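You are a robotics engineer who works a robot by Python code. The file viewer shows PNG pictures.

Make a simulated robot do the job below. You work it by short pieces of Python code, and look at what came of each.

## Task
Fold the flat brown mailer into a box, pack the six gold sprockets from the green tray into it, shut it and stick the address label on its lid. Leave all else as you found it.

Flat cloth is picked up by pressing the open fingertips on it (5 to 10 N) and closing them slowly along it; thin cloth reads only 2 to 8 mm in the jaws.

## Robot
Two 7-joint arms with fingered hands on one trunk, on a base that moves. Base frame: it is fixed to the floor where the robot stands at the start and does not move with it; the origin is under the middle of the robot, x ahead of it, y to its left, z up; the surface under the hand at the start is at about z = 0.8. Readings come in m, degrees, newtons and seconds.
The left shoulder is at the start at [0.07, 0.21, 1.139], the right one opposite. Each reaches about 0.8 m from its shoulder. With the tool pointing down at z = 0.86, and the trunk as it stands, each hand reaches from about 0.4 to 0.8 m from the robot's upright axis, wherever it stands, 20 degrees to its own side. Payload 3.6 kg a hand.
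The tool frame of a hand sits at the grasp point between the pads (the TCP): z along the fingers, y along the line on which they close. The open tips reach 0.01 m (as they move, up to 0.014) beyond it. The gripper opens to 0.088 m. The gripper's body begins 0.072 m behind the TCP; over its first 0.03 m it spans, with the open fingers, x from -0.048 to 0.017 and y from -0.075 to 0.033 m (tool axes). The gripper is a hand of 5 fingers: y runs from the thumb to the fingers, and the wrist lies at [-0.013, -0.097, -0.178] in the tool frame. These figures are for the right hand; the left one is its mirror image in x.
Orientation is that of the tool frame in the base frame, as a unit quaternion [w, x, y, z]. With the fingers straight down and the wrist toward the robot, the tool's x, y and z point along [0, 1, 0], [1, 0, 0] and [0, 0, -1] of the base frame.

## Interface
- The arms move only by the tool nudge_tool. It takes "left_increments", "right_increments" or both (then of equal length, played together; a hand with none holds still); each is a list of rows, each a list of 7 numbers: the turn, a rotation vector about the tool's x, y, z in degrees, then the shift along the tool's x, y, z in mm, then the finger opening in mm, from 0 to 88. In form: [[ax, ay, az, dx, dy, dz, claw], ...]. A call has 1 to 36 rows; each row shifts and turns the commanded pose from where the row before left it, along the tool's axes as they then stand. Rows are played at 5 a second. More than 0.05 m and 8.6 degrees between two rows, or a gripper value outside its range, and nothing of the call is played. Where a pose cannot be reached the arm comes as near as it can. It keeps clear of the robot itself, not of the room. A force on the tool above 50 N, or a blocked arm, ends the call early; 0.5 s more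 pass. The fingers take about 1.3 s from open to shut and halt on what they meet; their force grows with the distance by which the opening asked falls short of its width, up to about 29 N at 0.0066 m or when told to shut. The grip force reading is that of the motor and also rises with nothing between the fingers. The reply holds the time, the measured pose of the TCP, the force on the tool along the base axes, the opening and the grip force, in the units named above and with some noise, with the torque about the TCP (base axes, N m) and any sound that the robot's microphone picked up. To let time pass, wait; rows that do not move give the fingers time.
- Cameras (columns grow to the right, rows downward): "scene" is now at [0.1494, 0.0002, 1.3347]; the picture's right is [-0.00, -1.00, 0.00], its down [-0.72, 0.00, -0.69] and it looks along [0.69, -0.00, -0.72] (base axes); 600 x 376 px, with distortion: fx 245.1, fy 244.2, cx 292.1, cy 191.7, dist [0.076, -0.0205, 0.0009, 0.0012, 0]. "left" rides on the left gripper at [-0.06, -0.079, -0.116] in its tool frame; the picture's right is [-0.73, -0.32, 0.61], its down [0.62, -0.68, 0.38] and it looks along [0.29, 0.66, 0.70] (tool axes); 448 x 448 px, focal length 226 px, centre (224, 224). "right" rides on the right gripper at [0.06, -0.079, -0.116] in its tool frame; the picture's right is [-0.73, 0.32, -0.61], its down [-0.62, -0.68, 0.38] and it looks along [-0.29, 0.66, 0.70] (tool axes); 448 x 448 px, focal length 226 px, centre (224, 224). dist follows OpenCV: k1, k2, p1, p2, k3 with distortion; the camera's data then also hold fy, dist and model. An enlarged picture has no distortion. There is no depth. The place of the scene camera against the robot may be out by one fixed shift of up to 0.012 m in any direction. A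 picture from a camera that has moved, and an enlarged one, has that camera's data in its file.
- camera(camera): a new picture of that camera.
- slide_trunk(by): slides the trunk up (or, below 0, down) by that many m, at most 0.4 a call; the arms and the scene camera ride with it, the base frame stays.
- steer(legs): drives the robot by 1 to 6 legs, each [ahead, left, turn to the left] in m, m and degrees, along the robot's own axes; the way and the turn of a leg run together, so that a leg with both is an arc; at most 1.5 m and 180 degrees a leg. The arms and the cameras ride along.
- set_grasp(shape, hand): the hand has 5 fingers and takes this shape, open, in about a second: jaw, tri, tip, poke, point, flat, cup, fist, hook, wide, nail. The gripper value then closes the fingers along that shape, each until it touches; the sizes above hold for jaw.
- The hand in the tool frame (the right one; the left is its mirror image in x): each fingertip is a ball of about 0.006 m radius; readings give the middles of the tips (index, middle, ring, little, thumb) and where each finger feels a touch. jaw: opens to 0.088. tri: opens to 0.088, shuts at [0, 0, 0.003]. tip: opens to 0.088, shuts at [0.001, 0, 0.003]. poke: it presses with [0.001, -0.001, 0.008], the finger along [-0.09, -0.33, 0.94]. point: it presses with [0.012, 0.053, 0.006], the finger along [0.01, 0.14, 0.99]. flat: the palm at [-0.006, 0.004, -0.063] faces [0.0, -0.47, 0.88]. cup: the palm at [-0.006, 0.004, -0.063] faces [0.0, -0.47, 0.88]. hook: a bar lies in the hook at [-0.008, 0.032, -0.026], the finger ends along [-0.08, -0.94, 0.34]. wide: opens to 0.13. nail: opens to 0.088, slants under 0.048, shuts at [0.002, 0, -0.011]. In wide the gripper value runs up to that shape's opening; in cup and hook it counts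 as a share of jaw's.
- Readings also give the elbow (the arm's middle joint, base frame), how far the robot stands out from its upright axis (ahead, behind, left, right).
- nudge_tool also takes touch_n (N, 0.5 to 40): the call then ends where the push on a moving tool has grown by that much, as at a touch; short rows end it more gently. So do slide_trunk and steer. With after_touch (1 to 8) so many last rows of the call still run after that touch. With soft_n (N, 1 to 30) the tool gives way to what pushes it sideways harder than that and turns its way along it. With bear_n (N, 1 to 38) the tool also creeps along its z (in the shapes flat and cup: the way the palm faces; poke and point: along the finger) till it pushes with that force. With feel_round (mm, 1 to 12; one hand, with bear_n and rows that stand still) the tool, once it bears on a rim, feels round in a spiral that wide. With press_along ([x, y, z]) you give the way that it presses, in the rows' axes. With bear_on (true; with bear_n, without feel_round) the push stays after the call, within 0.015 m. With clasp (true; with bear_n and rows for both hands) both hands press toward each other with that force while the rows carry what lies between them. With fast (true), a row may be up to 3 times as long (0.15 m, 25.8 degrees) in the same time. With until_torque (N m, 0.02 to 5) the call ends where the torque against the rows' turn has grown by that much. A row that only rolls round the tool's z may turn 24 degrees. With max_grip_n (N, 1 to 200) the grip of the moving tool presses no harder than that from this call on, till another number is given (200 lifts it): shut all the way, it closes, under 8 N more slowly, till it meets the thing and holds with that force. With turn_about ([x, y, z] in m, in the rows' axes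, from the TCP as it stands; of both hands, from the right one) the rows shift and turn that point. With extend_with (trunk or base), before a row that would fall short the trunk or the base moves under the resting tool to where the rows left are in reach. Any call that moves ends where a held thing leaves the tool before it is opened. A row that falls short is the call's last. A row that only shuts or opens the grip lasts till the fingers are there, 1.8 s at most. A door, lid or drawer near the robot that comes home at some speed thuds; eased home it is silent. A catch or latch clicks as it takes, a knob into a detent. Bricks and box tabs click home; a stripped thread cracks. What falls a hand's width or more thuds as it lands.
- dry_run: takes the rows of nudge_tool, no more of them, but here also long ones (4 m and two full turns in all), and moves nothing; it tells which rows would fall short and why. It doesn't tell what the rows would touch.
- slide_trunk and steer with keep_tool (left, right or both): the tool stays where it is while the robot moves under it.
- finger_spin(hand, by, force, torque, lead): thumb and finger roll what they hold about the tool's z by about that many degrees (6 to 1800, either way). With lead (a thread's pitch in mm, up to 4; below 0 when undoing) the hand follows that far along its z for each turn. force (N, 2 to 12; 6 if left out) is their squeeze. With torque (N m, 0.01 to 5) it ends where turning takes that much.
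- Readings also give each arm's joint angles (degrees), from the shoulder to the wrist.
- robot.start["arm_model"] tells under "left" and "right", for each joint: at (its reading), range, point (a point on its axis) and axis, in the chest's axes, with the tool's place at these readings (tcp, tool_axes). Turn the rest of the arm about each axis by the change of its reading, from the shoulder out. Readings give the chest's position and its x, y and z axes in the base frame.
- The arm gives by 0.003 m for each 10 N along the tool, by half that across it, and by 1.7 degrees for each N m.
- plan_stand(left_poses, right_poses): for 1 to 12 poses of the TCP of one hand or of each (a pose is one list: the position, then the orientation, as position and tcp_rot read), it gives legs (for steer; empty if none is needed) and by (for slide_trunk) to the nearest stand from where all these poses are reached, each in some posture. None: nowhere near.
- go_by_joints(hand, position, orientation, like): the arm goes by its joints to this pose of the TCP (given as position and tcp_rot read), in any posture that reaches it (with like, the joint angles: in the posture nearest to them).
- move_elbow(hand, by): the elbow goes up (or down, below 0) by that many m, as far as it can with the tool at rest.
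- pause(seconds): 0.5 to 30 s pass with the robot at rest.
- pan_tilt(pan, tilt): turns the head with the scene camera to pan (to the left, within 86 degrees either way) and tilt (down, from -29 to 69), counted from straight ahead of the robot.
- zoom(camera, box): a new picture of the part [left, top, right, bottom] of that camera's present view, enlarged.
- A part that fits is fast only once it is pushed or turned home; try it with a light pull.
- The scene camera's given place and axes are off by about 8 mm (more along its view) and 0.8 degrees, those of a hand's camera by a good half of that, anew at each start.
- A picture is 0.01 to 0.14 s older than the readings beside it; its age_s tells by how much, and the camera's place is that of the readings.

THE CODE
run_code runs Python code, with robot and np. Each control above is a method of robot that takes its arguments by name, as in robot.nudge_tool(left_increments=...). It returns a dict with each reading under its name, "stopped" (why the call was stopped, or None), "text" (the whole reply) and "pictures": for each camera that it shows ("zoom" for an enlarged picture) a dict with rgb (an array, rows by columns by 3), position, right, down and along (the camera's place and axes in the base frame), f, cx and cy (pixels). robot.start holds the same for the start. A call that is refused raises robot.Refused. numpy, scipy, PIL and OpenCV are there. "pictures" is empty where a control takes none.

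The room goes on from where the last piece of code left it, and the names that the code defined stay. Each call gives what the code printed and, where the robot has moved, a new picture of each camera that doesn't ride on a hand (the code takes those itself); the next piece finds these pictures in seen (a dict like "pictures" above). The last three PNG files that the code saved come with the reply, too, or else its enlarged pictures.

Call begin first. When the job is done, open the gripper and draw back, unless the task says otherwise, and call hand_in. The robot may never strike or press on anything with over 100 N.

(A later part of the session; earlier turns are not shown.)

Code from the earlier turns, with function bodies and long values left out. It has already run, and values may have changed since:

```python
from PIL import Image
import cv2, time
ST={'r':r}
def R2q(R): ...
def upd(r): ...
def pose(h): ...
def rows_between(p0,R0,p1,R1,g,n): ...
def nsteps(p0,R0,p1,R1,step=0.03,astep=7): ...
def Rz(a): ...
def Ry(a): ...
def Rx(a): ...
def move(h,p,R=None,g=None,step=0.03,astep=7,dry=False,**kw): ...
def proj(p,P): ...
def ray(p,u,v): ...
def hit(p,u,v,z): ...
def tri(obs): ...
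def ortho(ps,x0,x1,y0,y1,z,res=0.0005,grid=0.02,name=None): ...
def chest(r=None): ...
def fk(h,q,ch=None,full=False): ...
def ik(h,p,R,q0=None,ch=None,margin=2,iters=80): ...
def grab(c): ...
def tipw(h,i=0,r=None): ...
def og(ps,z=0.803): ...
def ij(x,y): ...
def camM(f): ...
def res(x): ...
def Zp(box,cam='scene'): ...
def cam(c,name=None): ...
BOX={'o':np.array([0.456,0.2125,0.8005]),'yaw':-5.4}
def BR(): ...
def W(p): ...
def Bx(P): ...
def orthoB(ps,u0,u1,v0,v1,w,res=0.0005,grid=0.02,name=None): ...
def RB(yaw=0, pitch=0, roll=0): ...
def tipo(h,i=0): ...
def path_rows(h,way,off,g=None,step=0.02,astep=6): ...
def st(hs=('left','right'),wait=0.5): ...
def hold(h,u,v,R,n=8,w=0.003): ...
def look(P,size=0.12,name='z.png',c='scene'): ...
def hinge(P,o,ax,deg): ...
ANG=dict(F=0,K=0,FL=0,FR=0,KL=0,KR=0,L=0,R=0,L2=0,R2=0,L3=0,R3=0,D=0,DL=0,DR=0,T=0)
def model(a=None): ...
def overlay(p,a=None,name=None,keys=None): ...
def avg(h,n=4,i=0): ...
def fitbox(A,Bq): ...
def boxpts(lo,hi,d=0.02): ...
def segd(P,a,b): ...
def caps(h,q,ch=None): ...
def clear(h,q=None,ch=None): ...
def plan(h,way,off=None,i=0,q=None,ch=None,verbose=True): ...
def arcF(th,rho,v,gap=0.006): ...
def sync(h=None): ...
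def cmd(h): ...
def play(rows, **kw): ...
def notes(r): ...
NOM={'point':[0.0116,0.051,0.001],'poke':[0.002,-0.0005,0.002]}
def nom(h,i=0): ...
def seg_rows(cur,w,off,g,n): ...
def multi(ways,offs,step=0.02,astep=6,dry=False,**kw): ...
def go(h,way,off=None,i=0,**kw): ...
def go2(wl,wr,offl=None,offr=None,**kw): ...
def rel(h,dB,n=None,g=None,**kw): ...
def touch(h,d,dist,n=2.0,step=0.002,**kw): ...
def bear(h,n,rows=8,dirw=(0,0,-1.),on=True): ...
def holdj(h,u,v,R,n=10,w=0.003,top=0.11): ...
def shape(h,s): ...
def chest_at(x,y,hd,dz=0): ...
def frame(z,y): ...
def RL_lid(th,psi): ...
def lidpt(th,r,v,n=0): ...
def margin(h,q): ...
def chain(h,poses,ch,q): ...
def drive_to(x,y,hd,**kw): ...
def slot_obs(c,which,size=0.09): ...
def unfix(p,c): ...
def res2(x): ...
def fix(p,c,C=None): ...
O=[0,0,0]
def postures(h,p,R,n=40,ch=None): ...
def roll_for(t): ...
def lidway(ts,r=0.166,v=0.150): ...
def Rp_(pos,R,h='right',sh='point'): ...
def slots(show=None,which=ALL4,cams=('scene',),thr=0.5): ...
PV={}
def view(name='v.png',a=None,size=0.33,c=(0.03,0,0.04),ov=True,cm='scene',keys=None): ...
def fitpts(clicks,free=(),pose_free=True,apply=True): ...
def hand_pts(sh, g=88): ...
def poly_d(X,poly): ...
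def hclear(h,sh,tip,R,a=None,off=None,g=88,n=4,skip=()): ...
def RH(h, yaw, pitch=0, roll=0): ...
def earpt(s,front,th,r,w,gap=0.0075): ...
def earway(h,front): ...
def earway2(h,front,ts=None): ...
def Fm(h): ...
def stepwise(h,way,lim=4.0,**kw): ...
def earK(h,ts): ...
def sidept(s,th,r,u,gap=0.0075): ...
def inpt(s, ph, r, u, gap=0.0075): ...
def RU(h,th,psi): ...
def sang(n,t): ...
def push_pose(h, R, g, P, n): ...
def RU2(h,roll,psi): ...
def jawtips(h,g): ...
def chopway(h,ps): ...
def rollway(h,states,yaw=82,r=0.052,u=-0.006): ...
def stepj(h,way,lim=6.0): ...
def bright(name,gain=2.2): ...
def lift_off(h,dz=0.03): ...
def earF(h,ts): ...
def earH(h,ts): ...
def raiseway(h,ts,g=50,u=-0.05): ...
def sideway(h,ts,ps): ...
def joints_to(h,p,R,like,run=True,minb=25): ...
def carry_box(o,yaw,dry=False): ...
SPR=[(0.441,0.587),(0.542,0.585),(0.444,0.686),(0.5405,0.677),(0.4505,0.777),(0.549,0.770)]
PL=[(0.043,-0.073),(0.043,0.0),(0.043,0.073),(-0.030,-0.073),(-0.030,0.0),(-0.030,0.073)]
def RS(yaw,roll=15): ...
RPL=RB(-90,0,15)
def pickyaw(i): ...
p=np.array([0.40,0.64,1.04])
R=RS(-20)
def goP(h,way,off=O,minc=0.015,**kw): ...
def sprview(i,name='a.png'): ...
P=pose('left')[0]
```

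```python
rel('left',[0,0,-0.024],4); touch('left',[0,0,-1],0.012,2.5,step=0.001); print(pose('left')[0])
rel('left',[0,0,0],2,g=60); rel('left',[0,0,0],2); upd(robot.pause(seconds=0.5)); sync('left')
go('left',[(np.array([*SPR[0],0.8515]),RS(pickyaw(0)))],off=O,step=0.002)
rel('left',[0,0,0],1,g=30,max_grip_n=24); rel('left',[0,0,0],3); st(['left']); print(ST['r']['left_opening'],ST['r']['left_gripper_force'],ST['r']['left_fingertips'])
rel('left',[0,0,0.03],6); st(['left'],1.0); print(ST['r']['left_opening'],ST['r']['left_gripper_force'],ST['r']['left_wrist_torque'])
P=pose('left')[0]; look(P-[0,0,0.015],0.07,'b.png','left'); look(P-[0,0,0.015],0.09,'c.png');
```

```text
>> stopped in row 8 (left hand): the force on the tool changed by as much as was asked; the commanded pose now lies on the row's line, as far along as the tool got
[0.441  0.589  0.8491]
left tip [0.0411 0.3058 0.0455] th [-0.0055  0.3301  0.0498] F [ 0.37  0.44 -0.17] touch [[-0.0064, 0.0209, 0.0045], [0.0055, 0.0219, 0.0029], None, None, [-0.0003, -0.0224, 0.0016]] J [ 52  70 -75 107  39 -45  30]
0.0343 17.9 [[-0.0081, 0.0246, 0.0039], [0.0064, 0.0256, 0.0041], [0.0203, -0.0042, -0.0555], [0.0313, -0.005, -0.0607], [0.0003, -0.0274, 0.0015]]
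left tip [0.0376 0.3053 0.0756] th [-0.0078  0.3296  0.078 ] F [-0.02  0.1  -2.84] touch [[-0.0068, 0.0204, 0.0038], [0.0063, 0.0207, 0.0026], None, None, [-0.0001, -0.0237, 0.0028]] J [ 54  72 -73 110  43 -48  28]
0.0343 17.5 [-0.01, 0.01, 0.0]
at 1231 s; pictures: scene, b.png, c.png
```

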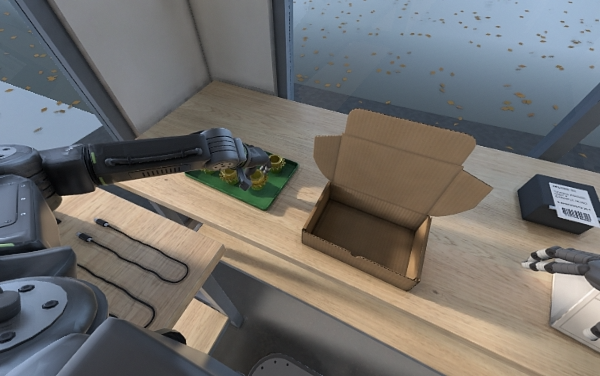

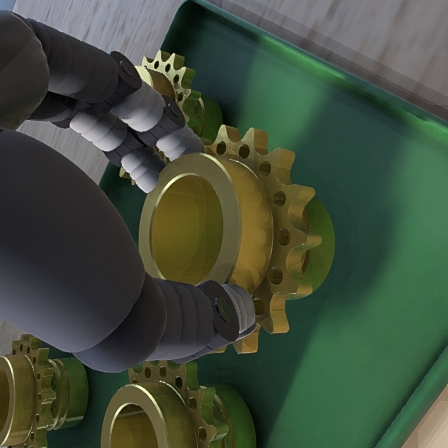

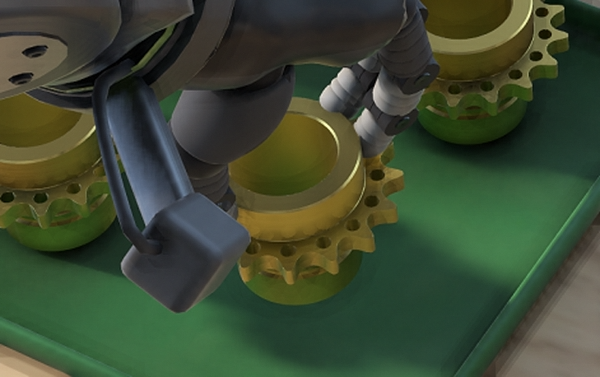

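```python
def carry_to(j):
    u,v=PL[j]; p=cmd('left')[0]
    goP('left',[(np.array([p[0],p[1],0.955]),None),(W([-0.02,0.22,0.155]),RB(-60,0,15)),(W([-0.015,v,0.15]),RPL),(W([u-0.006,v,0.135]),None)],step=0.018,astep=5)
    st(['left']); print(ST['r']['left_opening'],ST['r']['left_gripper_force'])
PL=[(0.042,-0.072),(0.042,0.0),(0.042,0.072),(-0.031,-0.072),(-0.031,0.0),(-0.031,0.072)]
carry_to(0)
view('a.png',size=0.2,c=(0,0,0.06)); view('b.png',size=0.12,c=(0.02,-0.07,0.06),cm='left'); view('c.png',size=0.17,c=(0,0,0.05),cm='right')
```

```text
left tip [ 0.0292 -0.0972  0.1311] th [ 0.0358 -0.0472  0.1333] F [-0.18  0.15 -2.82] touch [[-0.006, 0.0203, 0.0037], [0.006, 0.0213, 0.0032], None, None, [0.001, -0.0244, 0.0019]] J [ 69  21 -77  91  75 -56 -31]
0.0341 18.4
at 1242 s; pictures: scene, a.png, b.png, c.png
```

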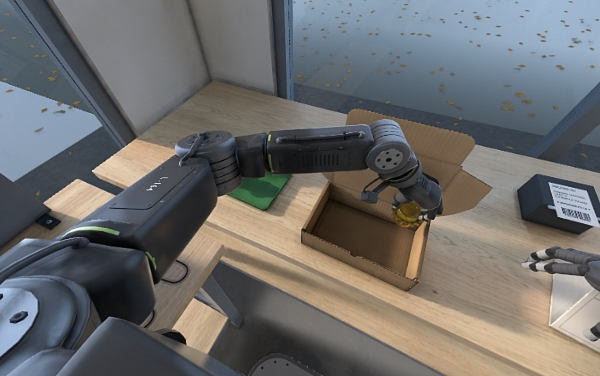

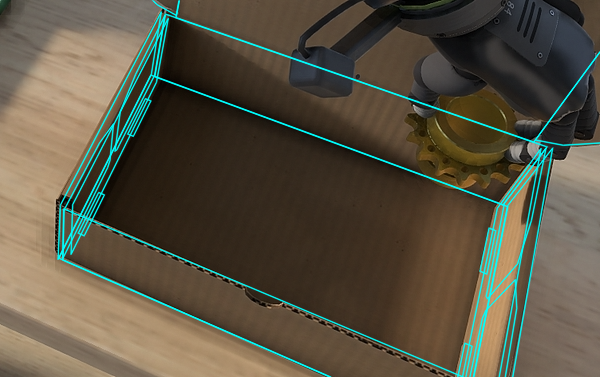

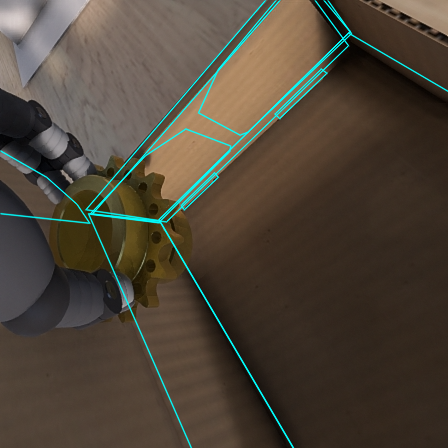

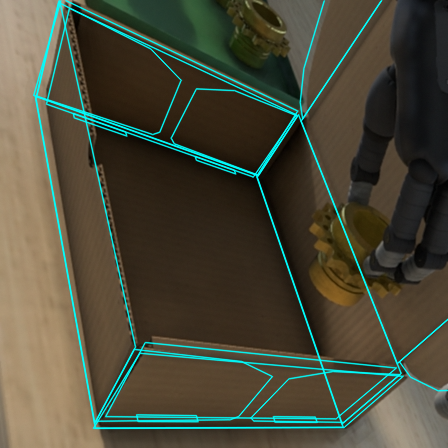

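```python
def place(j):
    u,v=PL[j]
    r=go('left',[(W([u-0.003,v,0.085]),None),(W([u,v,0.062]),None)],off=O,step=0.008); st(['left']); f0=Fm('left')
    if abs(f0[0])>2 or abs(f0[1])>2 or f0[2]>-1.2: print('unexpected force'); return False
    r=touch('left',[0,0,-1],0.02,2.5,step=0.001); st(['left']); print('TCP',Bx(pose('left')[0]))
    if not r['stopped'] or abs(Bx(pose('left')[0])[2]-0.051)>0.005: print('unexpected height'); return False
    rel('left',[0,0,0],2,g=48); rel('left',[0,0,0],2); st(['left']); sync('left')
    go('left',[(W([u,v,0.07]),None),(W([u-0.006,v,0.10]),None),(W([-0.015,v,0.15]),None)],off=O,step=0.012)
    return True
BOX['o']=W([0,0.0015,0])
ok=place(0)
view('a.png',size=0.2,c=(0,0,0.06),keys=['base','F','K','L','R']); view('b.png',size=0.12,c=(0.02,-0.07,0.04),cm='left',ov=False)
```

```text
left tip [ 0.0364 -0.0962  0.0576] th [ 0.0424 -0.0463  0.0599] F [ 0.22  0.03 -2.51] touch [[-0.0055, 0.0203, 0.004], [0.006, 0.0226, 0.004], None, None, [0.0017, -0.0233, 0.0035]] J [ 64  20 -80  84  74 -49 -37]
  >> stopped in row 16 (left hand): the force on the tool changed by as much as was asked; the commanded pose now lies on the row's line, as far along as the tool got
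left tip [ 0.0357 -0.0964  0.0456] th [ 0.0411 -0.0466  0.0471] F [ 0.03  0.2  -2.6 ] touch [[-0.0062, 0.0198, 0.0045], [0.006, 0.0225, 0.0027], None, None, [0.0004, -0.0247, 0.0028]] J [ 62  19 -81  83  73 -48 -38]
TCP [ 0.0404 -0.0737  0.0504]
left tip [ 0.0334 -0.1026  0.0453] th [ 0.0415 -0.0421  0.047 ] F [0.08 0.11 0.25] touch None J [ 62  19 -81  82  73 -47 -38]
at 1259 s; pictures: scene, a.png, b.png
```

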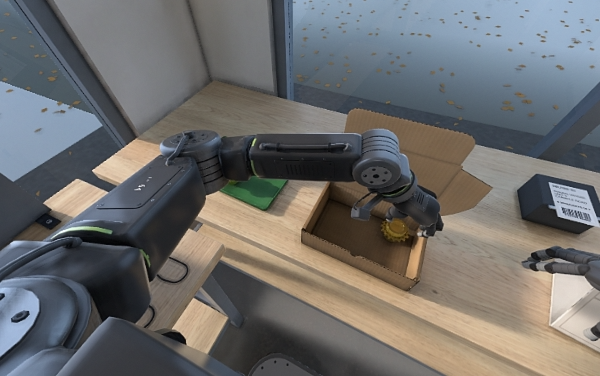

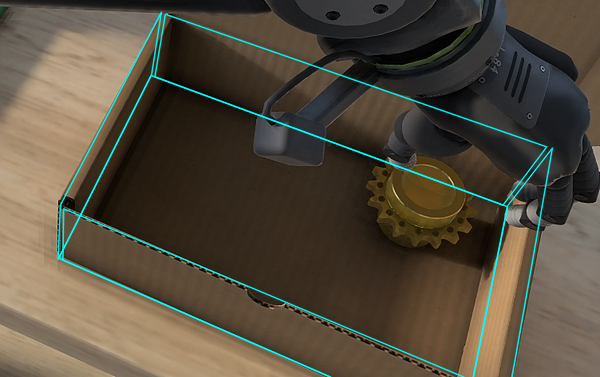

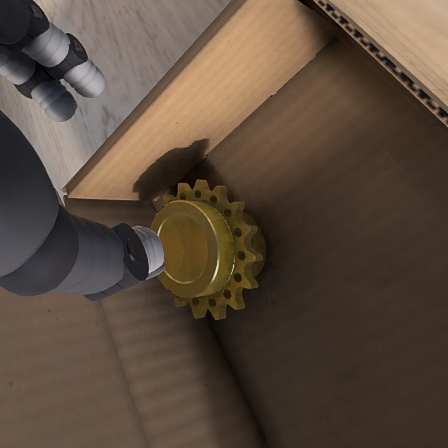

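```python
def refine(i):
    P=np.array([*SPR[i],0.8525]); res=[]
    for c,sz in(('left',0.07),('scene',0.08)):
        o=ortho(look(P,sz,None,c),P[0]-0.04,P[0]+0.04,P[1]-0.04,P[1]+0.04,P[2],0.00025,0)
        g=cv2.GaussianBlur(o.astype(np.float32).sum(2),(0,0),1.5); m=np.hypot(cv2.Sobel(g,cv2.CV_32F,1,0),cv2.Sobel(g,cv2.CV_32F,0,1)); m=np.minimum(m,np.percentile(m,92))
        T=np.zeros((201,201),np.float32); cv2.circle(T,(100,100),90,1,4); cv2.circle(T,(100,100),65,1,4)
        cc=cv2.matchTemplate(m,T,cv2.TM_CCOEFF_NORMED); k=np.unravel_index(cc.argmax(),cc.shape)
        res.append((float(cc.max()),np.array([0.04-(k[0]+100)*0.00025,0.04-(k[1]+100)*0.00025])))
    print('refine',[(round(a,2),np.round(b*1000,1)) for a,b in res])
    good=[b for a,b in res if a>0.25 and np.linalg.norm(b)<0.006]
    if good: SPR[i]=tuple(np.array(SPR[i])+np.mean(good,0))
def pick(i):
    R=RS(pickyaw(i))
    goP('left',[(W([-0.02,0.2,0.16]),RB(-62,0,15),62),(np.array([*SPR[i],0.95]),R),(np.array([*SPR[i],0.90]),R)],step=0.025); st(['left']); refine(i); sprview(i,'a.png')
    go('left',[(np.array([*SPR[i],0.865]),R)],off=O,step=0.01); go('left',[(np.array([*SPR[i],0.851]),R)],off=O,step=0.003); st(['left'])
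    z=pose('left')[0][2]
    if abs(z-0.851)>0.001: rel('left',[0,0,(0.851-z)*0.7],2)
    rel('left',[0,0,0],1,g=29,max_grip_n=24); rel('left',[0,0,0],3); st(['left'])
    rel('left',[0,0,0.02],5); st(['left'],1.0); t=ST['r'].get('left_touch'); op=ST['r']['left_opening']; print(op,ST['r']['left_gripper_force'])
    look(pose('left')[0]-[0,0,0.015],0.07,'b.png','left')
    return bool(t and all(t[k] for k in(0,1,4)) and 0.031<op<0.037 and Fm('left')[2]<-2)
def place(j):
    u,v=PL[j]
    r=go('left',[(W([u-0.003,v,0.085]),None),(W([u,v,0.060]),None)],off=O,step=0.008); st(['left']); f0=Fm('left')
    if abs(f0[0])>2 or abs(f0[1])>2 or f0[2]>-1.2: print('unexpected force'); return False
    r=touch('left',[0,0,-1],0.02,2.5,step=0.001); upd(robot.pause(seconds=0.5)); print('TCP',Bx(pose('left')[0]),Fm('left'))
    if not r['stopped'] or abs(Bx(pose('left')[0])[2]-0.051)>0.005: print('unexpected height'); return False
    if Fm('left')[2]<-1.2: rel('left',[0,0,-0.001],2)
    rel('left',[0,0,0],2,g=48); rel('left',[0,0,0],2); st(['left']); sync('left')
    go('left',[(W([u,v,0.07]),None),(W([u-0.006,v,0.10]),None),(W([-0.015,v,0.15]),None)],off=O,step=0.012)
    return True
if pick(1):
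    carry_to(1); place(1)
view('c.png',size=0.2,c=(0,0,0.06),keys=['base','F','K','L','R'])
```

```text
left tip [0.1543 0.3075 0.0934] th [0.0826 0.3278 0.0958] F [ 0.28 -0.37 -0.24] touch None J [ 61  54 -69  87  45 -56  25]
refine [(0.59, array([0.3, 0.3])), (0.55, array([-0.5,  0.3]))]
left tip [0.1544 0.3074 0.044 ] th [0.0827 0.3277 0.0464] F [0.29 0.33 0.24] touch None J [ 56  51 -70  82  41 -51  27]
left tip [0.1424 0.3097 0.0459] th [0.0948 0.3267 0.0476] F [0.51 0.15 0.55] touch [[-0.0078, 0.0225, 0.0056], [0.0071, 0.0212, 0.0031], None, None, [0.001, -0.0223, 0.0028]] J [ 56  52 -70  83  41 -51  27]
left tip [0.1422 0.3089 0.0652] th [0.0939 0.325  0.0668] F [-0.29  0.05 -2.57] touch [[-0.0071, 0.021, 0.0045], [0.006, 0.0203, 0.0027], None, None, [0.0, -0.0243, 0.003]] J [ 60  53 -72  85  43 -53  27]
0.0335 19.8
left tip [ 0.0291 -0.0256  0.13  ] th [0.0373 0.025  0.1318] F [ 0.33  0.03 -2.83] touch [[-0.0061, 0.0207, 0.0037], [0.0067, 0.02, 0.0032], None, None, [0.0004, -0.0238, 0.003]] J [ 68  33 -75  97  81 -55 -38]
0.0331 19.6
left tip [ 0.0348 -0.0247  0.0562] th [0.0419 0.0274 0.0588] F [-0.24  0.18 -3.  ] touch [[-0.0057, 0.021, 0.0047], [0.0068, 0.02, 0.0035], None, None, [0.0007, -0.0245, 0.0024]] J [ 61  30 -77  89  78 -49 -45]
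  >> stopped in row 12 (left hand): the force on the tool changed by as much as was asked; the commanded pose now lies on the row's line, as far along as the tool got
TCP [ 0.0415 -0.0017  0.0513] [ 0.6171  0.1708 -0.7   ]
left tip [ 0.0347 -0.0325  0.0455] th [0.0426 0.029  0.0482] F [-0.19 -0.21 -0.15] touch None J [ 60  30 -77  88  78 -48 -46]
at 1300 s; pictures: scene, a.png, b.png, c.png
```

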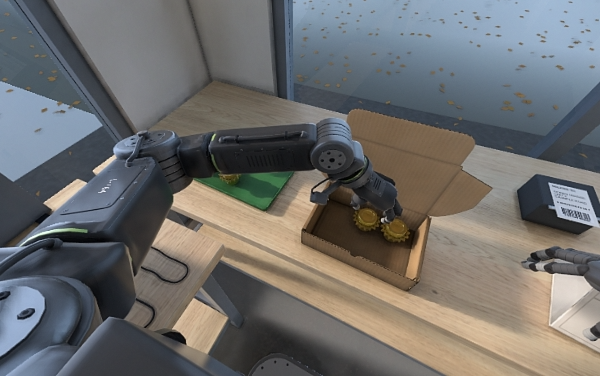

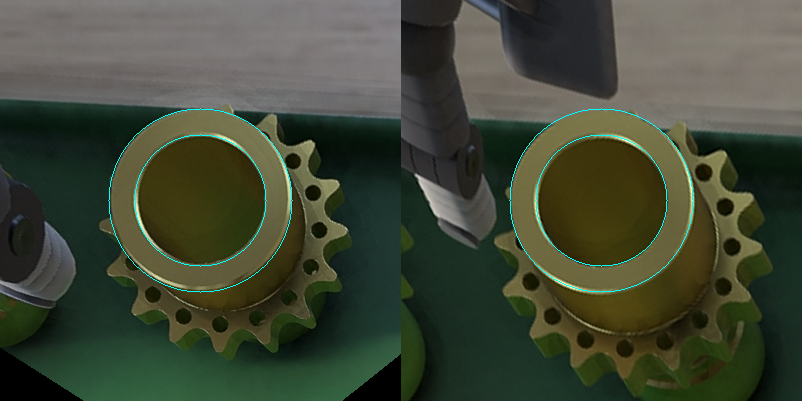

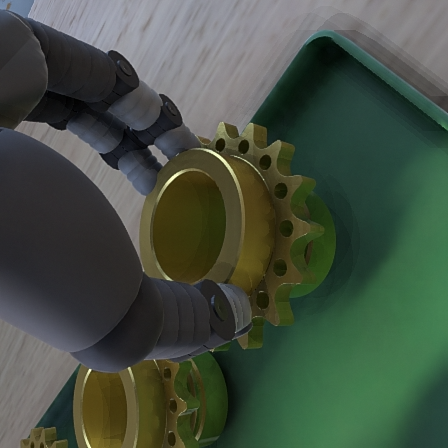

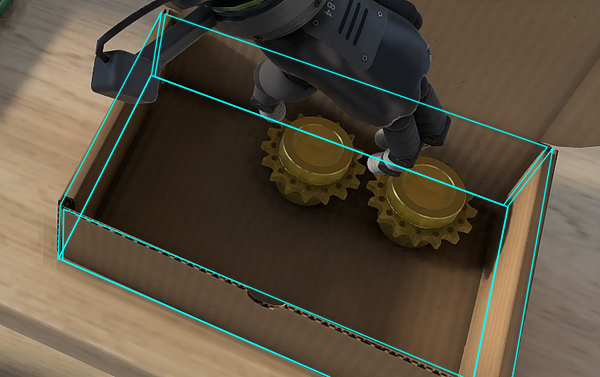

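```python
for i in (2,3):
    if not pick(i): print('grip check failed'); break
    carry_to(i)
    if not place(i): break
view('c.png',size=0.2,c=(0,0,0.06),keys=['base','F','K','L','R'])
```

```text
left tip [0.0571 0.4149 0.0943] th [-0.0184  0.4204  0.0956] F [ 0.19  0.16 -0.29] touch None J [ 54  76 -69 103  43 -53  37]
refine [(0.56, array([1.8, 1. ])), (0.53, array([-0.3,  0.5]))]
left tip [0.0582 0.4146 0.0462] th [-0.0173  0.4201  0.0475] F [-0.01  0.11 -0.02] touch None J [ 49  73 -71  99  38 -48  41]
left tip [0.0452 0.4135 0.0455] th [-0.0053  0.4196  0.0478] F [ 0.01 -0.22  0.05] touch [[-0.0056, 0.0219, 0.004], [0.0064, 0.0226, 0.0033], None, None, [-0.0002, -0.023, 0.0029]] J [ 49  73 -71  99  37 -48  41]
left tip [0.0463 0.4148 0.0646] th [-0.0057  0.4214  0.0672] F [ 0.05 -0.13 -2.8 ] touch [[-0.007, 0.0219, 0.003], [0.0057, 0.0212, 0.0033], None, None, [0.0007, -0.023, 0.0026]] J [ 50  74 -70 101  40 -50  39]
0.0338 20.1
left tip [0.028  0.0467 0.1279] th [0.0352 0.0986 0.1307] F [-0.29  0.16 -2.54] touch [[-0.0068, 0.0221, 0.0045], [0.006, 0.0203, 0.0028], None, None, [0.0003, -0.0236, 0.0025]] J [ 65  43 -71  99  87 -57 -47]
0.0338 20.0
left tip [0.0345 0.0488 0.0546] th [0.0417 0.1007 0.0574] F [-0.35  0.09 -3.12] touch [[-0.0065, 0.0223, 0.0042], [0.0058, 0.0214, 0.0031], None, None, [0.0001, -0.0234, 0.0032]] J [ 59  40 -75  92  85 -50 -54]
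  >> stopped in row 11 (left hand): the force on the tool changed by as much as was asked; the commanded pose now lies on the row's line, as far along as the tool got
TCP [0.0405 0.0731 0.0512] [-0.1136  0.208  -2.19  ]
left tip [0.0337 0.0423 0.0445] th [0.0407 0.1042 0.0462] F [-0.16  0.12 -0.13] touch None J [ 58  40 -75  91  85 -49 -55]
left tip [0.1557 0.4092 0.0949] th [0.0803 0.4091 0.0971] F [-0.35 -0.22  0.22] touch None J [ 60  57 -66  79  44 -58  29]
refine [(0.55, array([1.8, 1. ])), (0.49, array([0.5, 0.3]))]
left tip [0.1574 0.4107 0.0449] th [0.0819 0.4105 0.0471] F [-0.13  0.04  0.14] touch None J [ 57  54 -69  73  41 -51  31]
left tip [0.1439 0.4093 0.0453] th [0.0927 0.4112 0.0471] F [0.25 0.73 1.58] touch [[-0.0077, 0.0226, 0.0058], [0.0056, 0.0213, 0.0034], None, None, [-0.0014, -0.0237, 0.0027]] J [ 57  54 -69  73  41 -51  31]
left tip [0.1469 0.4096 0.0658] th [0.0941 0.4112 0.0675] F [ 0.04  0.23 -2.91] touch [[-0.0058, 0.0211, 0.0037], [0.0074, 0.0206, 0.003], None, None, [0.0, -0.0237, 0.0026]] J [ 58  55 -68  76  43 -54  30]
0.0332 19.9
left tip [-0.042  -0.0956  0.1315] th [-0.0363 -0.0453  0.1337] F [ 0.02  0.08 -2.58] touch [[-0.0065, 0.0207, 0.0028], [0.0063, 0.0205, 0.0037], None, None, [-0.0003, -0.0236, 0.0024]] J [ 66  27 -77 109  65 -58 -17]
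0.0338 19.8
left tip [-0.036  -0.0961  0.0557] th [-0.0309 -0.0453  0.0568] F [ 0.15 -0.21 -2.93] touch [[-0.0075, 0.0214, 0.0027], [0.0059, 0.0195, 0.0032], None, None, [-0.001, -0.0239, 0.003]] J [ 59  26 -81 102  60 -50 -22]
  >> stopped in row 13 (left hand): the force on the tool changed by as much as was asked; the commanded pose now lies on the row's line, as far along as the tool got
TCP [-0.0306 -0.0713  0.0511] [ 0.1954  0.2635 -2.16  ]
left tip [-0.0374 -0.1012  0.0465] th [-0.03   -0.0402  0.048 ] F [-0.03 -0.31  0.07] touch None J [ 58  26 -82 101  60 -49 -23]
at 1379 s; pictures: scene, a.png, b.png, c.png
```

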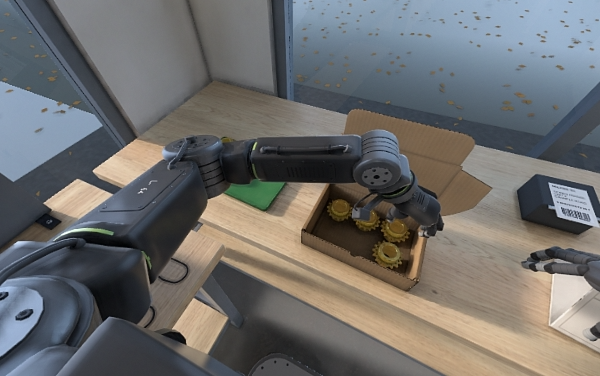

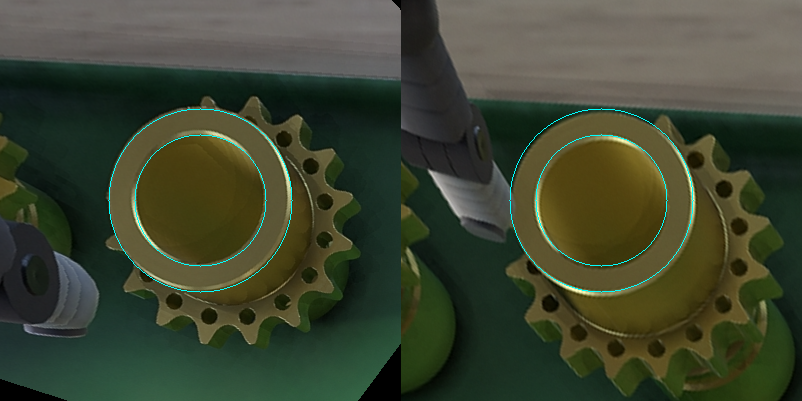

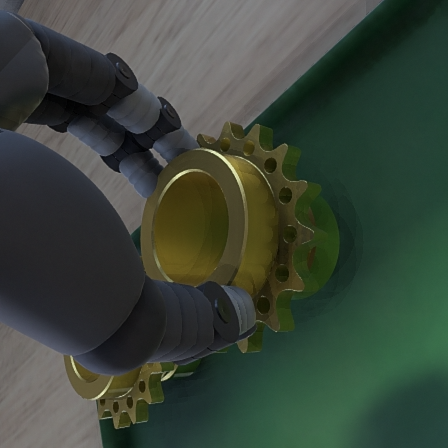

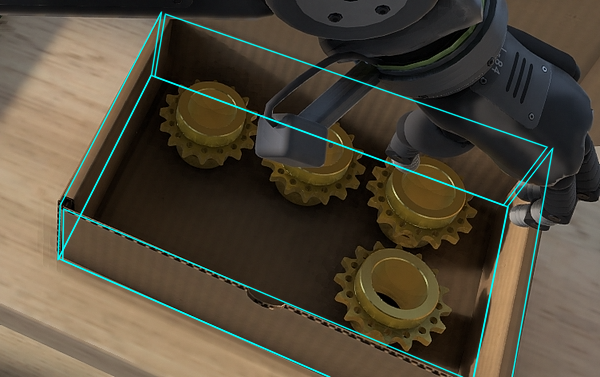

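```python
for i in (4,5):
    if not pick(i): print('grip check failed'); break
    carry_to(i)
    if not place(i): break
else:
    goP('left',[(W([-0.06,0.27,0.2]),RH('left',45,8))]); upd(robot.pan_tilt(pan=2,tilt=56))
view('c.png',size=0.2,c=(0,0,0.06),keys=['base','F','K','L','R'])
```

```text
left tip [0.0653 0.5109 0.0959] th [-0.0093  0.5017  0.0982] F [-0.42 -0.02  0.36] touch None J [ 54  76 -67  89  48 -51  34]
refine [(0.55, array([1.3, 2.3])), (0.49, array([0.3, 1. ]))]
left tip [0.0647 0.5121 0.0469] th [-0.0099  0.5029  0.0492] F [-0.08  0.01 -0.1 ] touch None J [ 49  73 -68  84  44 -45  37]
left tip [0.0522 0.5107 0.046 ] th [0.0013 0.5063 0.048 ] F [ 0.78 -0.12  0.23] touch [[-0.0072, 0.021, 0.0047], [0.0068, 0.0214, 0.0031], None, None, [0.0005, -0.0238, 0.0028]] J [ 49  73 -68  84  44 -45  37]
left tip [0.0531 0.5101 0.0652] th [0.0015 0.5055 0.0665] F [ 0.22 -0.09 -2.93] touch [[-0.0054, 0.0209, 0.0039], [0.0064, 0.0211, 0.003], None, None, [-0.0007, -0.0245, 0.0036]] J [ 51  74 -68  86  46 -48  36]
0.0333 18.7
left tip [-0.0439 -0.0242  0.1298] th [-0.0371  0.0271  0.1314] F [-0.28  0.26 -3.05] touch [[-0.0066, 0.0207, 0.0039], [0.0064, 0.0205, 0.0029], None, None, [0.0003, -0.0241, 0.0027]] J [ 64  39 -75 115  71 -57 -24]
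0.0338 19.8
left tip [-0.0374 -0.0258  0.055 ] th [-0.0318  0.0243  0.0582] F [ 0.06  0.2  -2.48] touch [[-0.0064, 0.0217, 0.0041], [0.0057, 0.0213, 0.0042], None, None, [-0.0001, -0.0234, 0.0027]] J [ 57  37 -78 107  66 -50 -30]
  >> stopped in row 12 (left hand): the force on the tool changed by as much as was asked; the commanded pose now lies on the row's line, as far along as the tool got
TCP [-0.0316 -0.0004  0.0513] [ 0.1643 -0.2472 -1.24  ]
left tip [-0.038  -0.0299  0.0456] th [-0.0318  0.0308  0.0476] F [-0.2   0.35  0.29] touch None J [ 56  37 -79 106  66 -49 -31]
left tip [0.1626 0.508  0.0922] th [0.0877 0.4937 0.0945] F [-0.28  0.1  -0.23] touch None J [ 62  55 -65  61  47 -54  23]
refine [(0.57, array([1.8, 1.5])), (0.47, array([ 0. , -0.5]))]
left tip [0.1644 0.507  0.0444] th [0.0895 0.4927 0.0467] F [-0.39 -0.23 -0.08] touch None J [ 58  51 -65  54  46 -47  24]
left tip [0.1562 0.5074 0.0417] th [0.0993 0.4982 0.0447] F [0.34 0.72 1.04] touch [[-0.0112, 0.0306, 0.0101], [0.0058, 0.0197, 0.0021], None, None, [-0.0004, -0.0254, 0.0031]] J [ 58  51 -65  54  46 -47  23]
left tip [0.156  0.5071 0.0632] th [0.0979 0.4969 0.0669] F [ 0.08  0.11 -2.66] touch [[-0.0114, 0.0311, 0.0098], [0.007, 0.0191, 0.0032], None, None, [-0.0012, -0.0253, 0.0035]] J [ 59  53 -64  57  46 -50  23]
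0.0361 23.9
left tip [-0.0424  0.0451  0.128 ] th [-0.035   0.103   0.1301] F [ 0.26 -0.13 -3.01] touch [[-0.009, 0.0299, 0.0103], [0.0072, 0.0186, 0.003], None, None, [0.0012, -0.0251, 0.0029]] J [ 61  51 -70 117  80 -56 -36]
0.0356 24.0
left tip [-0.0379  0.0417  0.0526] th [-0.0304  0.0996  0.0547] F [-0.22  0.04 -2.53] touch [[-0.0095, 0.0304, 0.0098], [0.0064, 0.0184, 0.003], None, None, [0.0012, -0.025, 0.003]] J [ 54  48 -74 110  75 -48 -42]
  >> stopped in row 11 (left hand): the force on the tool changed by as much as was asked; the commanded pose now lies on the row's line, as far along as the tool got
TCP [-0.0304  0.0721  0.0489] [ 0.4741 -0.2318 -0.64  ]
left tip [-0.0369  0.0419  0.0431] th [-0.0306  0.103   0.0467] F [ 0.13  0.8  -0.31] touch [None, None, None, None, [-0.0007, -0.0244, 0.0022]] J [ 53  48 -75 109  75 -47 -43]
at 1467 s; pictures: scene, a.png, b.png, c.png
```

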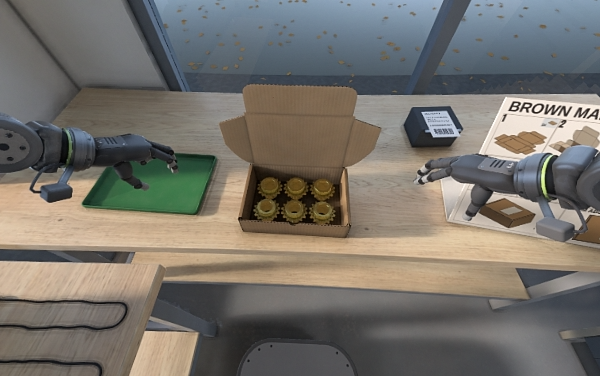

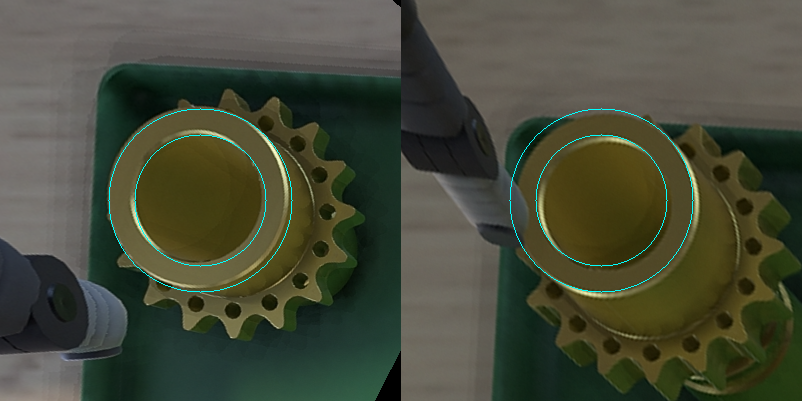

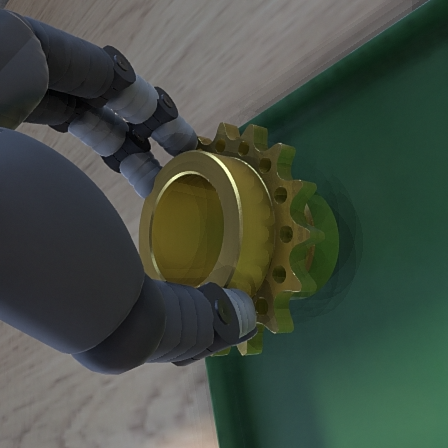

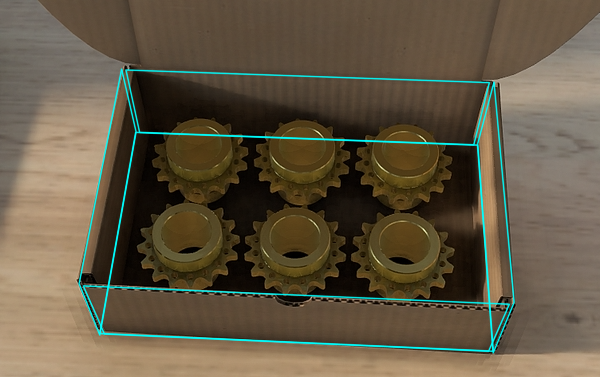

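```python
r=upd(robot.slide_trunk(by=0.09)); notes(r); sync(); upd(robot.pan_tilt(pan=2,tilt=52)); st()
view('a.png',size=0.27,c=(0.05,0,0.15)); view('b.png',size=0.22,c=(0.05,0,0.16),cm='right'); view('c.png',size=0.22,c=(0.05,0,0.16),cm='left')
```

```text
left tip [-0.0442  0.2411  0.2907] th [-0.0808  0.2894  0.2835] F [0.01 0.33 0.05] touch None J [ 52  89 -58 122 100 -42 -19]
right tip [-0.0522 -0.2346  0.2944] th [-0.1178 -0.3058  0.2827] F [0.03 0.14 0.27] touch None J [ 88  92 -95 133  88 -40  -4]
at 1474 s; pictures: scene, a.png, b.png, c.png
```

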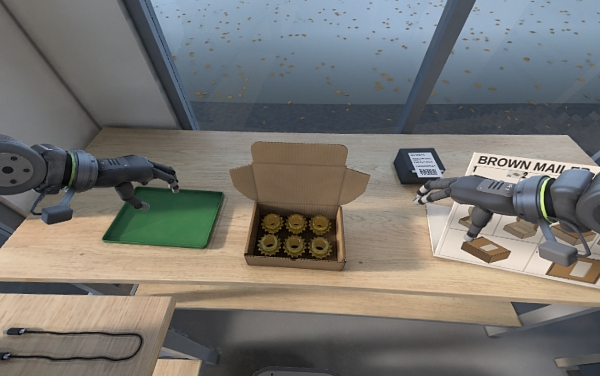

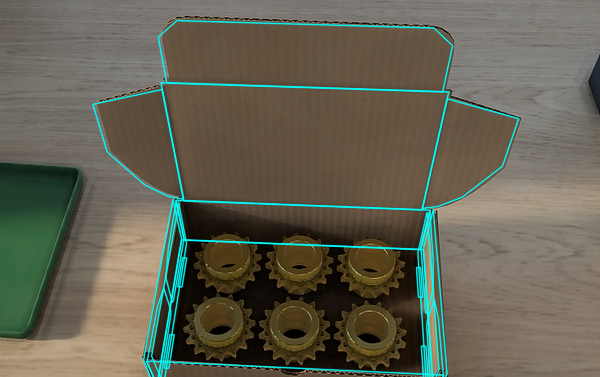

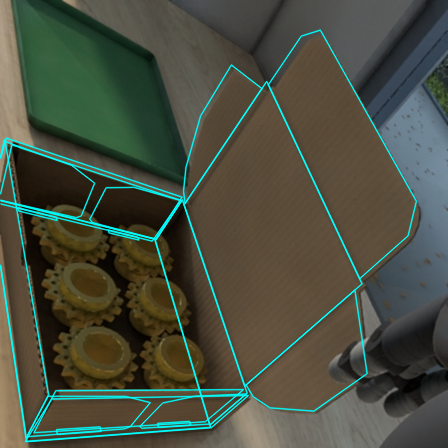

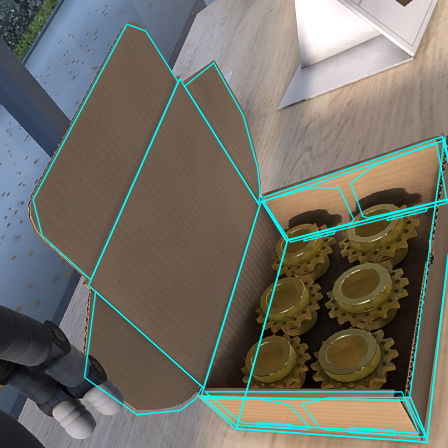

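```python
view('v.png',ANG,size=0.42,c=(0.05,0,0.15))
```

```text
at 1476 s; pictures: v.png
```

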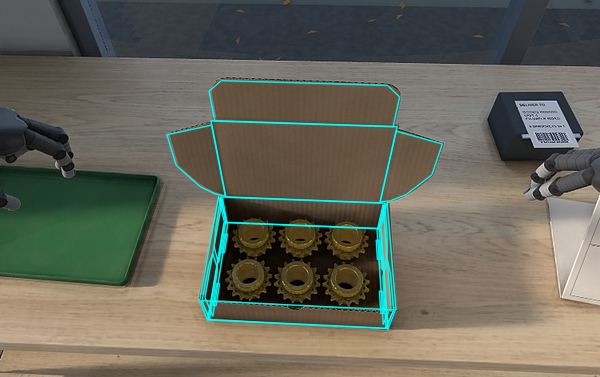

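```python
def lidframe(a=None):
    m=model(a); D=m['D']; o=(D[0]+D[1])/2; e=(D[2]+D[3])/2-o; e/=np.linalg.norm(e); n=np.array([e[2],0,-e[0]])
    return o,e,n   # hinge point, along-lid direction, outer normal (box frame)
def dustpt(s,th,r,l,gap=0.0075,a=None):
    o,e,n=lidframe(a); t=np.radians(th); vv=np.array([0,s,0.])
    d=np.cos(t)*vv-np.sin(t)*n; nr=np.cos(t)*n+np.sin(t)*vv
    return W(o+l*e+0.12*vv+r*d+gap*nr)
print(lidframe())
print(robot.start['arm_model']['right'][0] if isinstance(robot.start['arm_model']['right'],list) else robot.start['arm_model']['right'].keys())
print(ST['r']['text'][-900:])
for w in (0.28,0.27,0.26,0.25):
  for p in (0,-8,8):
    print(w,p,hclear('right','jaw',W([0.089,-0.07,w]),RH('right',0,p),off=O,g=2,n=5))
```

```text
(array([0.0858, 0.    , 0.0745]), array([0.0175, 0.    , 0.9998]), array([ 0.9998,  0.    , -0.0175]))
dict_keys(['at', 'range', 'point', 'axis', 'slides', 'tcp', 'tool_axes'])
3]]
left_joint angles: [52.2, 89.2, -57.6, 122.3, 100.3, -42.3, -19.4]
left_elbow: [0.0252, 0.7672, 1.28]
right_position: [0.3288, -0.0023, 1.0912]
right_tcp_rot: [0.027, 0.389, 0.919, 0.064]
right_force: [0.0, 0.3, 0.8]
right_mean force: [0.03, 0.14, 0.27]
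right_wrist_torque: [-0.01, -0.03, 0.0]
right_opening: 0.0817
right_gripper_force: 0.0
right_shape: jaw
right_fingertips: [[0.0044, 0.0474, 0.0029], [-0.0092, 0.0496, 0.0031], [-0.0228, 0.0512, 0.0004], [-0.0358, 0.0473, -0.0165], [0.0006, -0.05, 0.0011]]
right_joint angles: [88.2, 91.8, -94.8, 133.4, 88.0, -40.2, -3.5]
right_elbow: [0.0141, -0.2695, 1.2786]
trunk travel left (down, up): [-0.82, 0.12]
robot x, y, heading: [-0.0818, 0.2509, -0.0]
stands out: [0.485, 0.267, 0.582, 0.584]
chest position: [-0.0746, 0.249, 1.2831]
chest axes: [[1.0, 0.002, -0.0015], [-0.002, 1.0, -0.0001], [0.0015, 0.0001, 1.0]]
head pan, tilt: [2.0, 52.1]
0.28 0 [(-1, 'curl', 'T'), (-1, 'index', 'T'), (-1, 'thumb', 'T'), (31, 'curl', 'D'), (31, 'thumb', 'D')]
0.28 -8 [(-1, 'curl', 'T'), (-1, 'index', 'T'), (0, 'thumb', 'T'), (30, 'curl', 'D'), (31, 'index', 'D')]
0.28 8 [(-3, 'curl', 'T'), (-1, 'thumb', 'T'), (0, 'index', 'T'), (30, 'thumb', 'D'), (32, 'curl', 'D')]
0.27 0 [(-1, 'curl', 'T'), (-1, 'thumb', 'T'), (0, 'index', 'T'), (21, 'curl', 'D'), (21, 'thumb', 'D')]
0.27 -8 [(-1, 'curl', 'T'), (-1, 'index', 'T'), (-1, 'thumb', 'T'), (20, 'curl', 'D'), (21, 'index', 'D')]
0.27 8 [(-3, 'curl', 'T'), (-1, 'thumb', 'T'), (0, 'index', 'T'), (20, 'thumb', 'D'), (22, 'curl', 'D')]
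0.26 0 [(-1, 'thumb', 'T'), (0, 'curl', 'T'), (0, 'index', 'T'), (11, 'curl', 'D'), (11, 'thumb', 'D')]
0.26 -8 [(-1, 'curl', 'T'), (-1, 'thumb', 'T'), (0, 'index', 'T'), (10, 'curl', 'D'), (11, 'index', 'D')]
0.26 8 [(-2, 'curl', 'T'), (-1, 'thumb', 'T'), (0, 'index', 'T'), (10, 'thumb', 'D'), (12, 'curl', 'D')]
0.25 0 [(-1, 'thumb', 'T'), (0, 'curl', 'T'), (0, 'index', 'T'), (2, 'thumb', 'D'), (3, 'curl', 'D')]
0.25 -8 [(-1, 'thumb', 'T'), (0, 'curl', 'T'), (0, 'index', 'T'), (2, 'curl', 'D'), (3, 'index', 'D')]
0.25 8 [(-2, 'curl', 'T'), (-2, 'thumb', 'T'), (0, 'index', 'T'), (1, 'thumb', 'D'), (4, 'curl', 'D')]
at 1476 s; pictures: none, as the robot has not moved
```

```python
def dustH(h,ts,l=0.122,a=None,yaw0=20):
    s=1 if h=='left' else -1
    return [(t,dustpt(s,t,0.051-max(t,0)*0.00004,l,a=a),RH(h,yaw0+max(t,0)*0.2,max(t,0)/9,max(0,10-max(t,0)/6))) for t in ts]
ts=[-8,0,15,30,45,60,75,90,105,118,128]
for t,P,R in dustH('left',ts):
    print(t,np.round(Bx(P),3),hclear('left','poke',P,R,{'DL':max(t,0)},n=4))
for dz in (0.143,0.22):
    ch=chest_at(-0.0746,0.249,0,dz)
    print('dz',dz)
    plan('right',[(W([0.089,-0.06,0.345]),RH('right',0)),(W([0.089,-0.06,0.265]),RH('right',0))],off=O,ch=ch)
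    plan('left',[(dustH('left',[-8])[0][1]+[0,0,0.06],dustH('left',[-8])[0][2])]+[(P,R) for t,P,R in dustH('left',ts[::2])],off=np.array(NOM['poke'])*[-1,1,1],ch=ch)
```

```text
-8 [0.102 0.169 0.196] [(2, 'thumb', 'DL'), (7, 'index', 'DL'), (17, 'curl', 'DL'), (44, 'index', 'D')]
0 [0.095 0.171 0.196] [(0, 'index', 'DL'), (5, 'thumb', 'DL'), (12, 'curl', 'DL'), (44, 'index', 'D')]
15 [0.082 0.171 0.197] [(0, 'index', 'DL'), (5, 'thumb', 'DL'), (14, 'curl', 'DL'), (39, 'index', 'D')]
30 [0.069 0.167 0.197] [(0, 'index', 'DL'), (5, 'thumb', 'DL'), (15, 'curl', 'DL'), (34, 'index', 'D')]
45 [0.058 0.16  0.197] [(0, 'index', 'DL'), (4, 'thumb', 'DL'), (15, 'curl', 'DL'), (30, 'palm', 'T')]
60 [0.05  0.151 0.197] [(-2, 'index', 'DL'), (4, 'thumb', 'DL'), (11, 'curl', 'DL'), (29, 'palm', 'T')]
75 [0.043 0.14  0.197] [(-3, 'index', 'DL'), (6, 'thumb', 'DL'), (7, 'curl', 'DL'), (27, 'curl', 'D')]
90 [0.04  0.128 0.197] [(-3, 'index', 'DL'), (3, 'curl', 'DL'), (10, 'thumb', 'DL'), (24, 'curl', 'D')]
105 [0.041 0.115 0.197] [(-3, 'index', 'DL'), (1, 'curl', 'DL'), (12, 'thumb', 'DL'), (17, 'curl', 'D')]
118 [0.044 0.105 0.197] [(-2, 'index', 'DL'), (1, 'curl', 'DL'), (8, 'curl', 'D'), (11, 'curl', 'T')]
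128 [0.047 0.098 0.197] [(-2, 'index', 'DL'), (1, 'curl', 'DL'), (3, 'curl', 'D'), (4, 'curl', 'T')]
dz 0.143
right [ 0.089 -0.06   0.345] err 0.000 [ 97  26 -92  96  61 -79  74] (0.229, 'palm', 'card')
right [ 0.089 -0.06   0.265] err 0.000 [ 90  25 -97  96  53 -73  79] (0.269, 'upper', 'card')
left [0.102 0.169 0.256] err 0.000 [ 64  47 -61  91  70 -61  21] (0.266, 'palm', 'tray')
left [0.102 0.169 0.196] err 0.000 [ 58  46 -63  88  67 -54  19] (0.21, 'palm', 'tray')
left [0.082 0.171 0.197] err 0.000 [ 57  50 -64  94  64 -52  19] (0.213, 'palm', 'tray')
left [0.058 0.16  0.197] err 0.000 [ 54  53 -65 103  59 -50  20] (0.222, 'palm', 'tray')
left [0.043 0.14  0.197] err 0.000 [ 53  54 -65 108  55 -46  18] (0.232, 'wrist', 'tray')
left [0.041 0.115 0.197] err 0.000 [ 52  53 -66 108  58 -42  12] (0.235, 'wrist', 'tray')
left [0.047 0.098 0.197] err 0.000 [ 53  51 -67 105  63 -38   5] (0.237, 'wrist', 'tray')
dz 0.22
right [ 0.089 -0.06   0.345] err 0.000 [ 87  26 -93  96  51 -76  77] (0.264, 'palm', 'card')
right [ 0.089 -0.06   0.265] err 0.000 [ 79  24 -97  92  43 -69  81] (0.289, 'upper', 'card')
left [0.102 0.169 0.256] err 0.000 [ 57  46 -64  86  66 -51  18] (0.266, 'palm', 'tray')
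left [0.102 0.169 0.196] err 0.000 [ 52  43 -66  80  65 -44  15] (0.21, 'palm', 'tray')
left [0.082 0.171 0.197] err 0.000 [ 50  46 -66  87  61 -43  17] (0.213, 'palm', 'tray')
left [0.058 0.16  0.197] err 0.000 [ 48  50 -68  95  53 -40  18] (0.222, 'palm', 'tray')
left [0.043 0.14  0.197] err 0.000 [ 46  50 -68 100  49 -37  17] (0.232, 'wrist', 'tray')
left [0.041 0.115 0.197] err 0.000 [ 47  49 -70  99  53 -32  10] (0.235, 'wrist', 'tray')
left [0.047 0.098 0.197] err 0.000 [ 49  47 -73  96  60 -28   2] (0.237, 'wrist', 'tray')
at 1476 s; pictures: none, as the robot has not moved
```

```python
for sh in ('point',):
  for t in (0,30,60,90,110,128):
    P=dustpt(1,t,0.051-t*0.00004,0.122); res=[]
    for yaw in (15,30,45,60):
      for pitch in (0,10,20,30):
        for roll in (0,10,20):
            c=hclear('left',sh,P,RH('left',yaw,pitch,roll),{'DL':t},n=12)
            ci=min(x[0] for x in c if x[1]=='index'); co=min([x for x in c if x[1]!='index'] or [(99,)])
            res.append((min(co[0],15)+3*min(ci,0),ci,co,yaw,pitch,roll))
    res.sort(key=lambda x:-x[0])
    print(t,[(r[1],r[2][0],r[3:]) for r in res[:10]])
```

```text
0 [(0, 11, (60, 30, 20)), (0, 9, (60, 20, 20)), (0, 7, (30, 0, 20)), (0, 7, (45, 10, 20)), (0, 7, (60, 10, 20)), (0, 6, (45, 0, 10)), (0, 6, (45, 0, 20)), (0, 6, (60, 0, 20)), (0, 6, (60, 10, 10)), (-1, 8, (30, 0, 10))]
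30 [(0, 14, (60, 30, 20)), (0, 13, (60, 20, 20)), (0, 13, (60, 30, 10)), (0, 11, (45, 30, 20)), (0, 11, (60, 10, 20)), (0, 11, (60, 20, 10)), (0, 11, (60, 30, 0)), (0, 10, (30, 30, 20)), (0, 10, (45, 20, 20)), (0, 10, (45, 30, 10))]
60 [(0, 16, (45, 20, 20)), (0, 15, (45, 30, 10)), (0, 18, (45, 30, 20)), (0, 15, (60, 0, 10)), (0, 17, (60, 0, 20)), (0, 16, (60, 10, 10)), (0, 19, (60, 10, 20)), (0, 16, (60, 20, 0)), (0, 18, (60, 20, 10)), (0, 21, (60, 20, 20))]
90 [(0, 16, (15, 20, 20)), (0, 15, (15, 30, 10)), (0, 17, (15, 30, 20)), (0, 15, (30, 0, 10)), (0, 17, (30, 0, 20)), (0, 16, (30, 10, 10)), (0, 19, (30, 10, 20)), (0, 15, (30, 20, 0)), (0, 18, (30, 20, 10)), (0, 20, (30, 20, 20))]
110 [(0, 16, (15, 0, 10)), (0, 19, (15, 0, 20)), (0, 15, (15, 10, 0)), (0, 17, (15, 10, 10)), (0, 20, (15, 10, 20)), (0, 17, (15, 20, 0)), (0, 19, (15, 20, 10)), (0, 22, (15, 20, 20)), (0, 18, (15, 30, 0)), (0, 21, (15, 30, 10))]
128 [(0, 18, (15, 0, 0)), (0, 21, (15, 0, 10)), (0, 23, (15, 0, 20)), (0, 20, (15, 10, 0)), (0, 23, (15, 10, 10)), (0, 25, (15, 10, 20)), (0, 23, (15, 20, 0)), (0, 25, (15, 20, 10)), (0, 27, (15, 20, 20)), (0, 24, (15, 30, 0))]
at 1476 s; pictures: none, as the robot has not moved
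```

```python
upd(robot.slide_trunk(by=0.06)); sync()
shape('left','point')
goP('right',[(W([0.0,-0.16,0.36]),RH('right',10,8),50),(W([0.089,-0.06,0.345]),RH('right',0,3),50)])
RD=lambda h:RH(h,45,10,20)
P0=dustpt(1,-12,0.051,0.122)
goP('left',[(W([0.03,0.26,0.30]),RD('left')),(W([0.115,0.20,0.27]),RD('left')),(P0+[0.005,0,0.045],RD('left'))],off=nom('left'))
st()
view('v.png',ANG,size=0.42,c=(0.05,0,0.18)); cam('right','r.png'); cam('left','l.png')
```

```text
left tip [0.1118 0.1689 0.2429] th [0.0952 0.1932 0.2595] F [ 0.4   0.07 -0.2 ] touch None J [ 57  49 -66  69 119 -53 -44]
right tip [ 0.119  -0.0544  0.3454] th [ 0.0571 -0.0588  0.343 ] F [-0.12 -0.03 -0.03] touch None J [  99   26 -105  100   54  -70   86]
at 1489 s; pictures: scene, v.png, r.png, l.png
```

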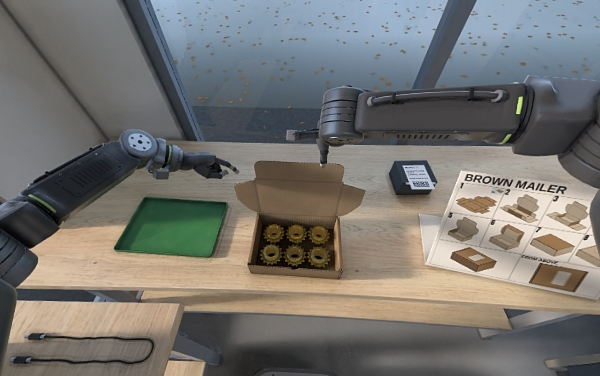

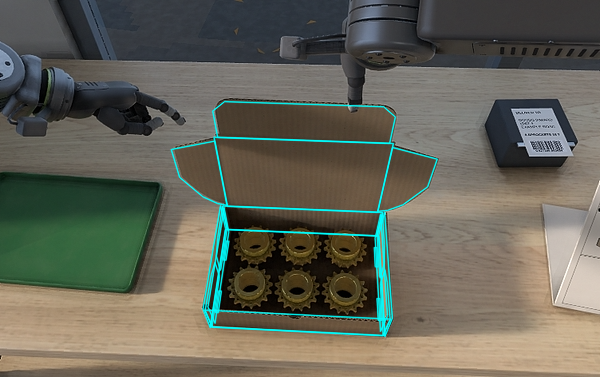

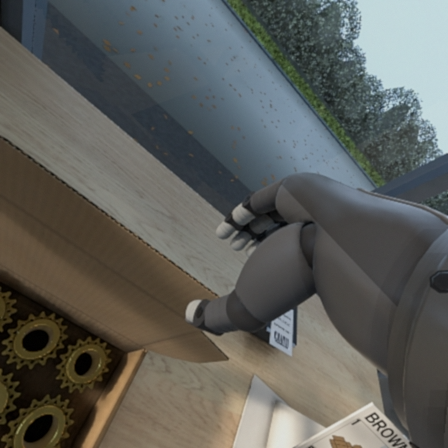

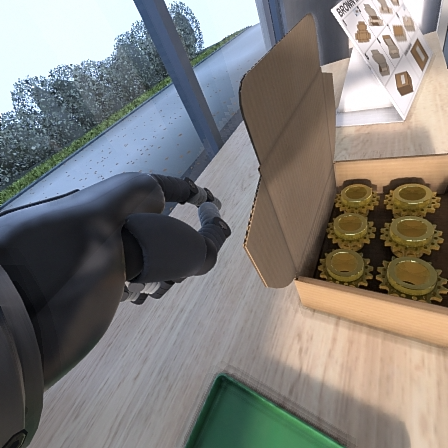

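```python
PV['l']=cam('left'); overlay(PV['l'],ANG,'l.png',['D','T','DL','DR','K','L'])
PV['r']=cam('right'); overlay(PV['r'],ANG,'r.png',['D','T','DL','DR','K','R'])
for n in 'lr': Image.open(n+'.png').resize((896,896),Image.LANCZOS).save(n+'.png')
```

```text
at 1489 s; pictures: l.png, r.png
```

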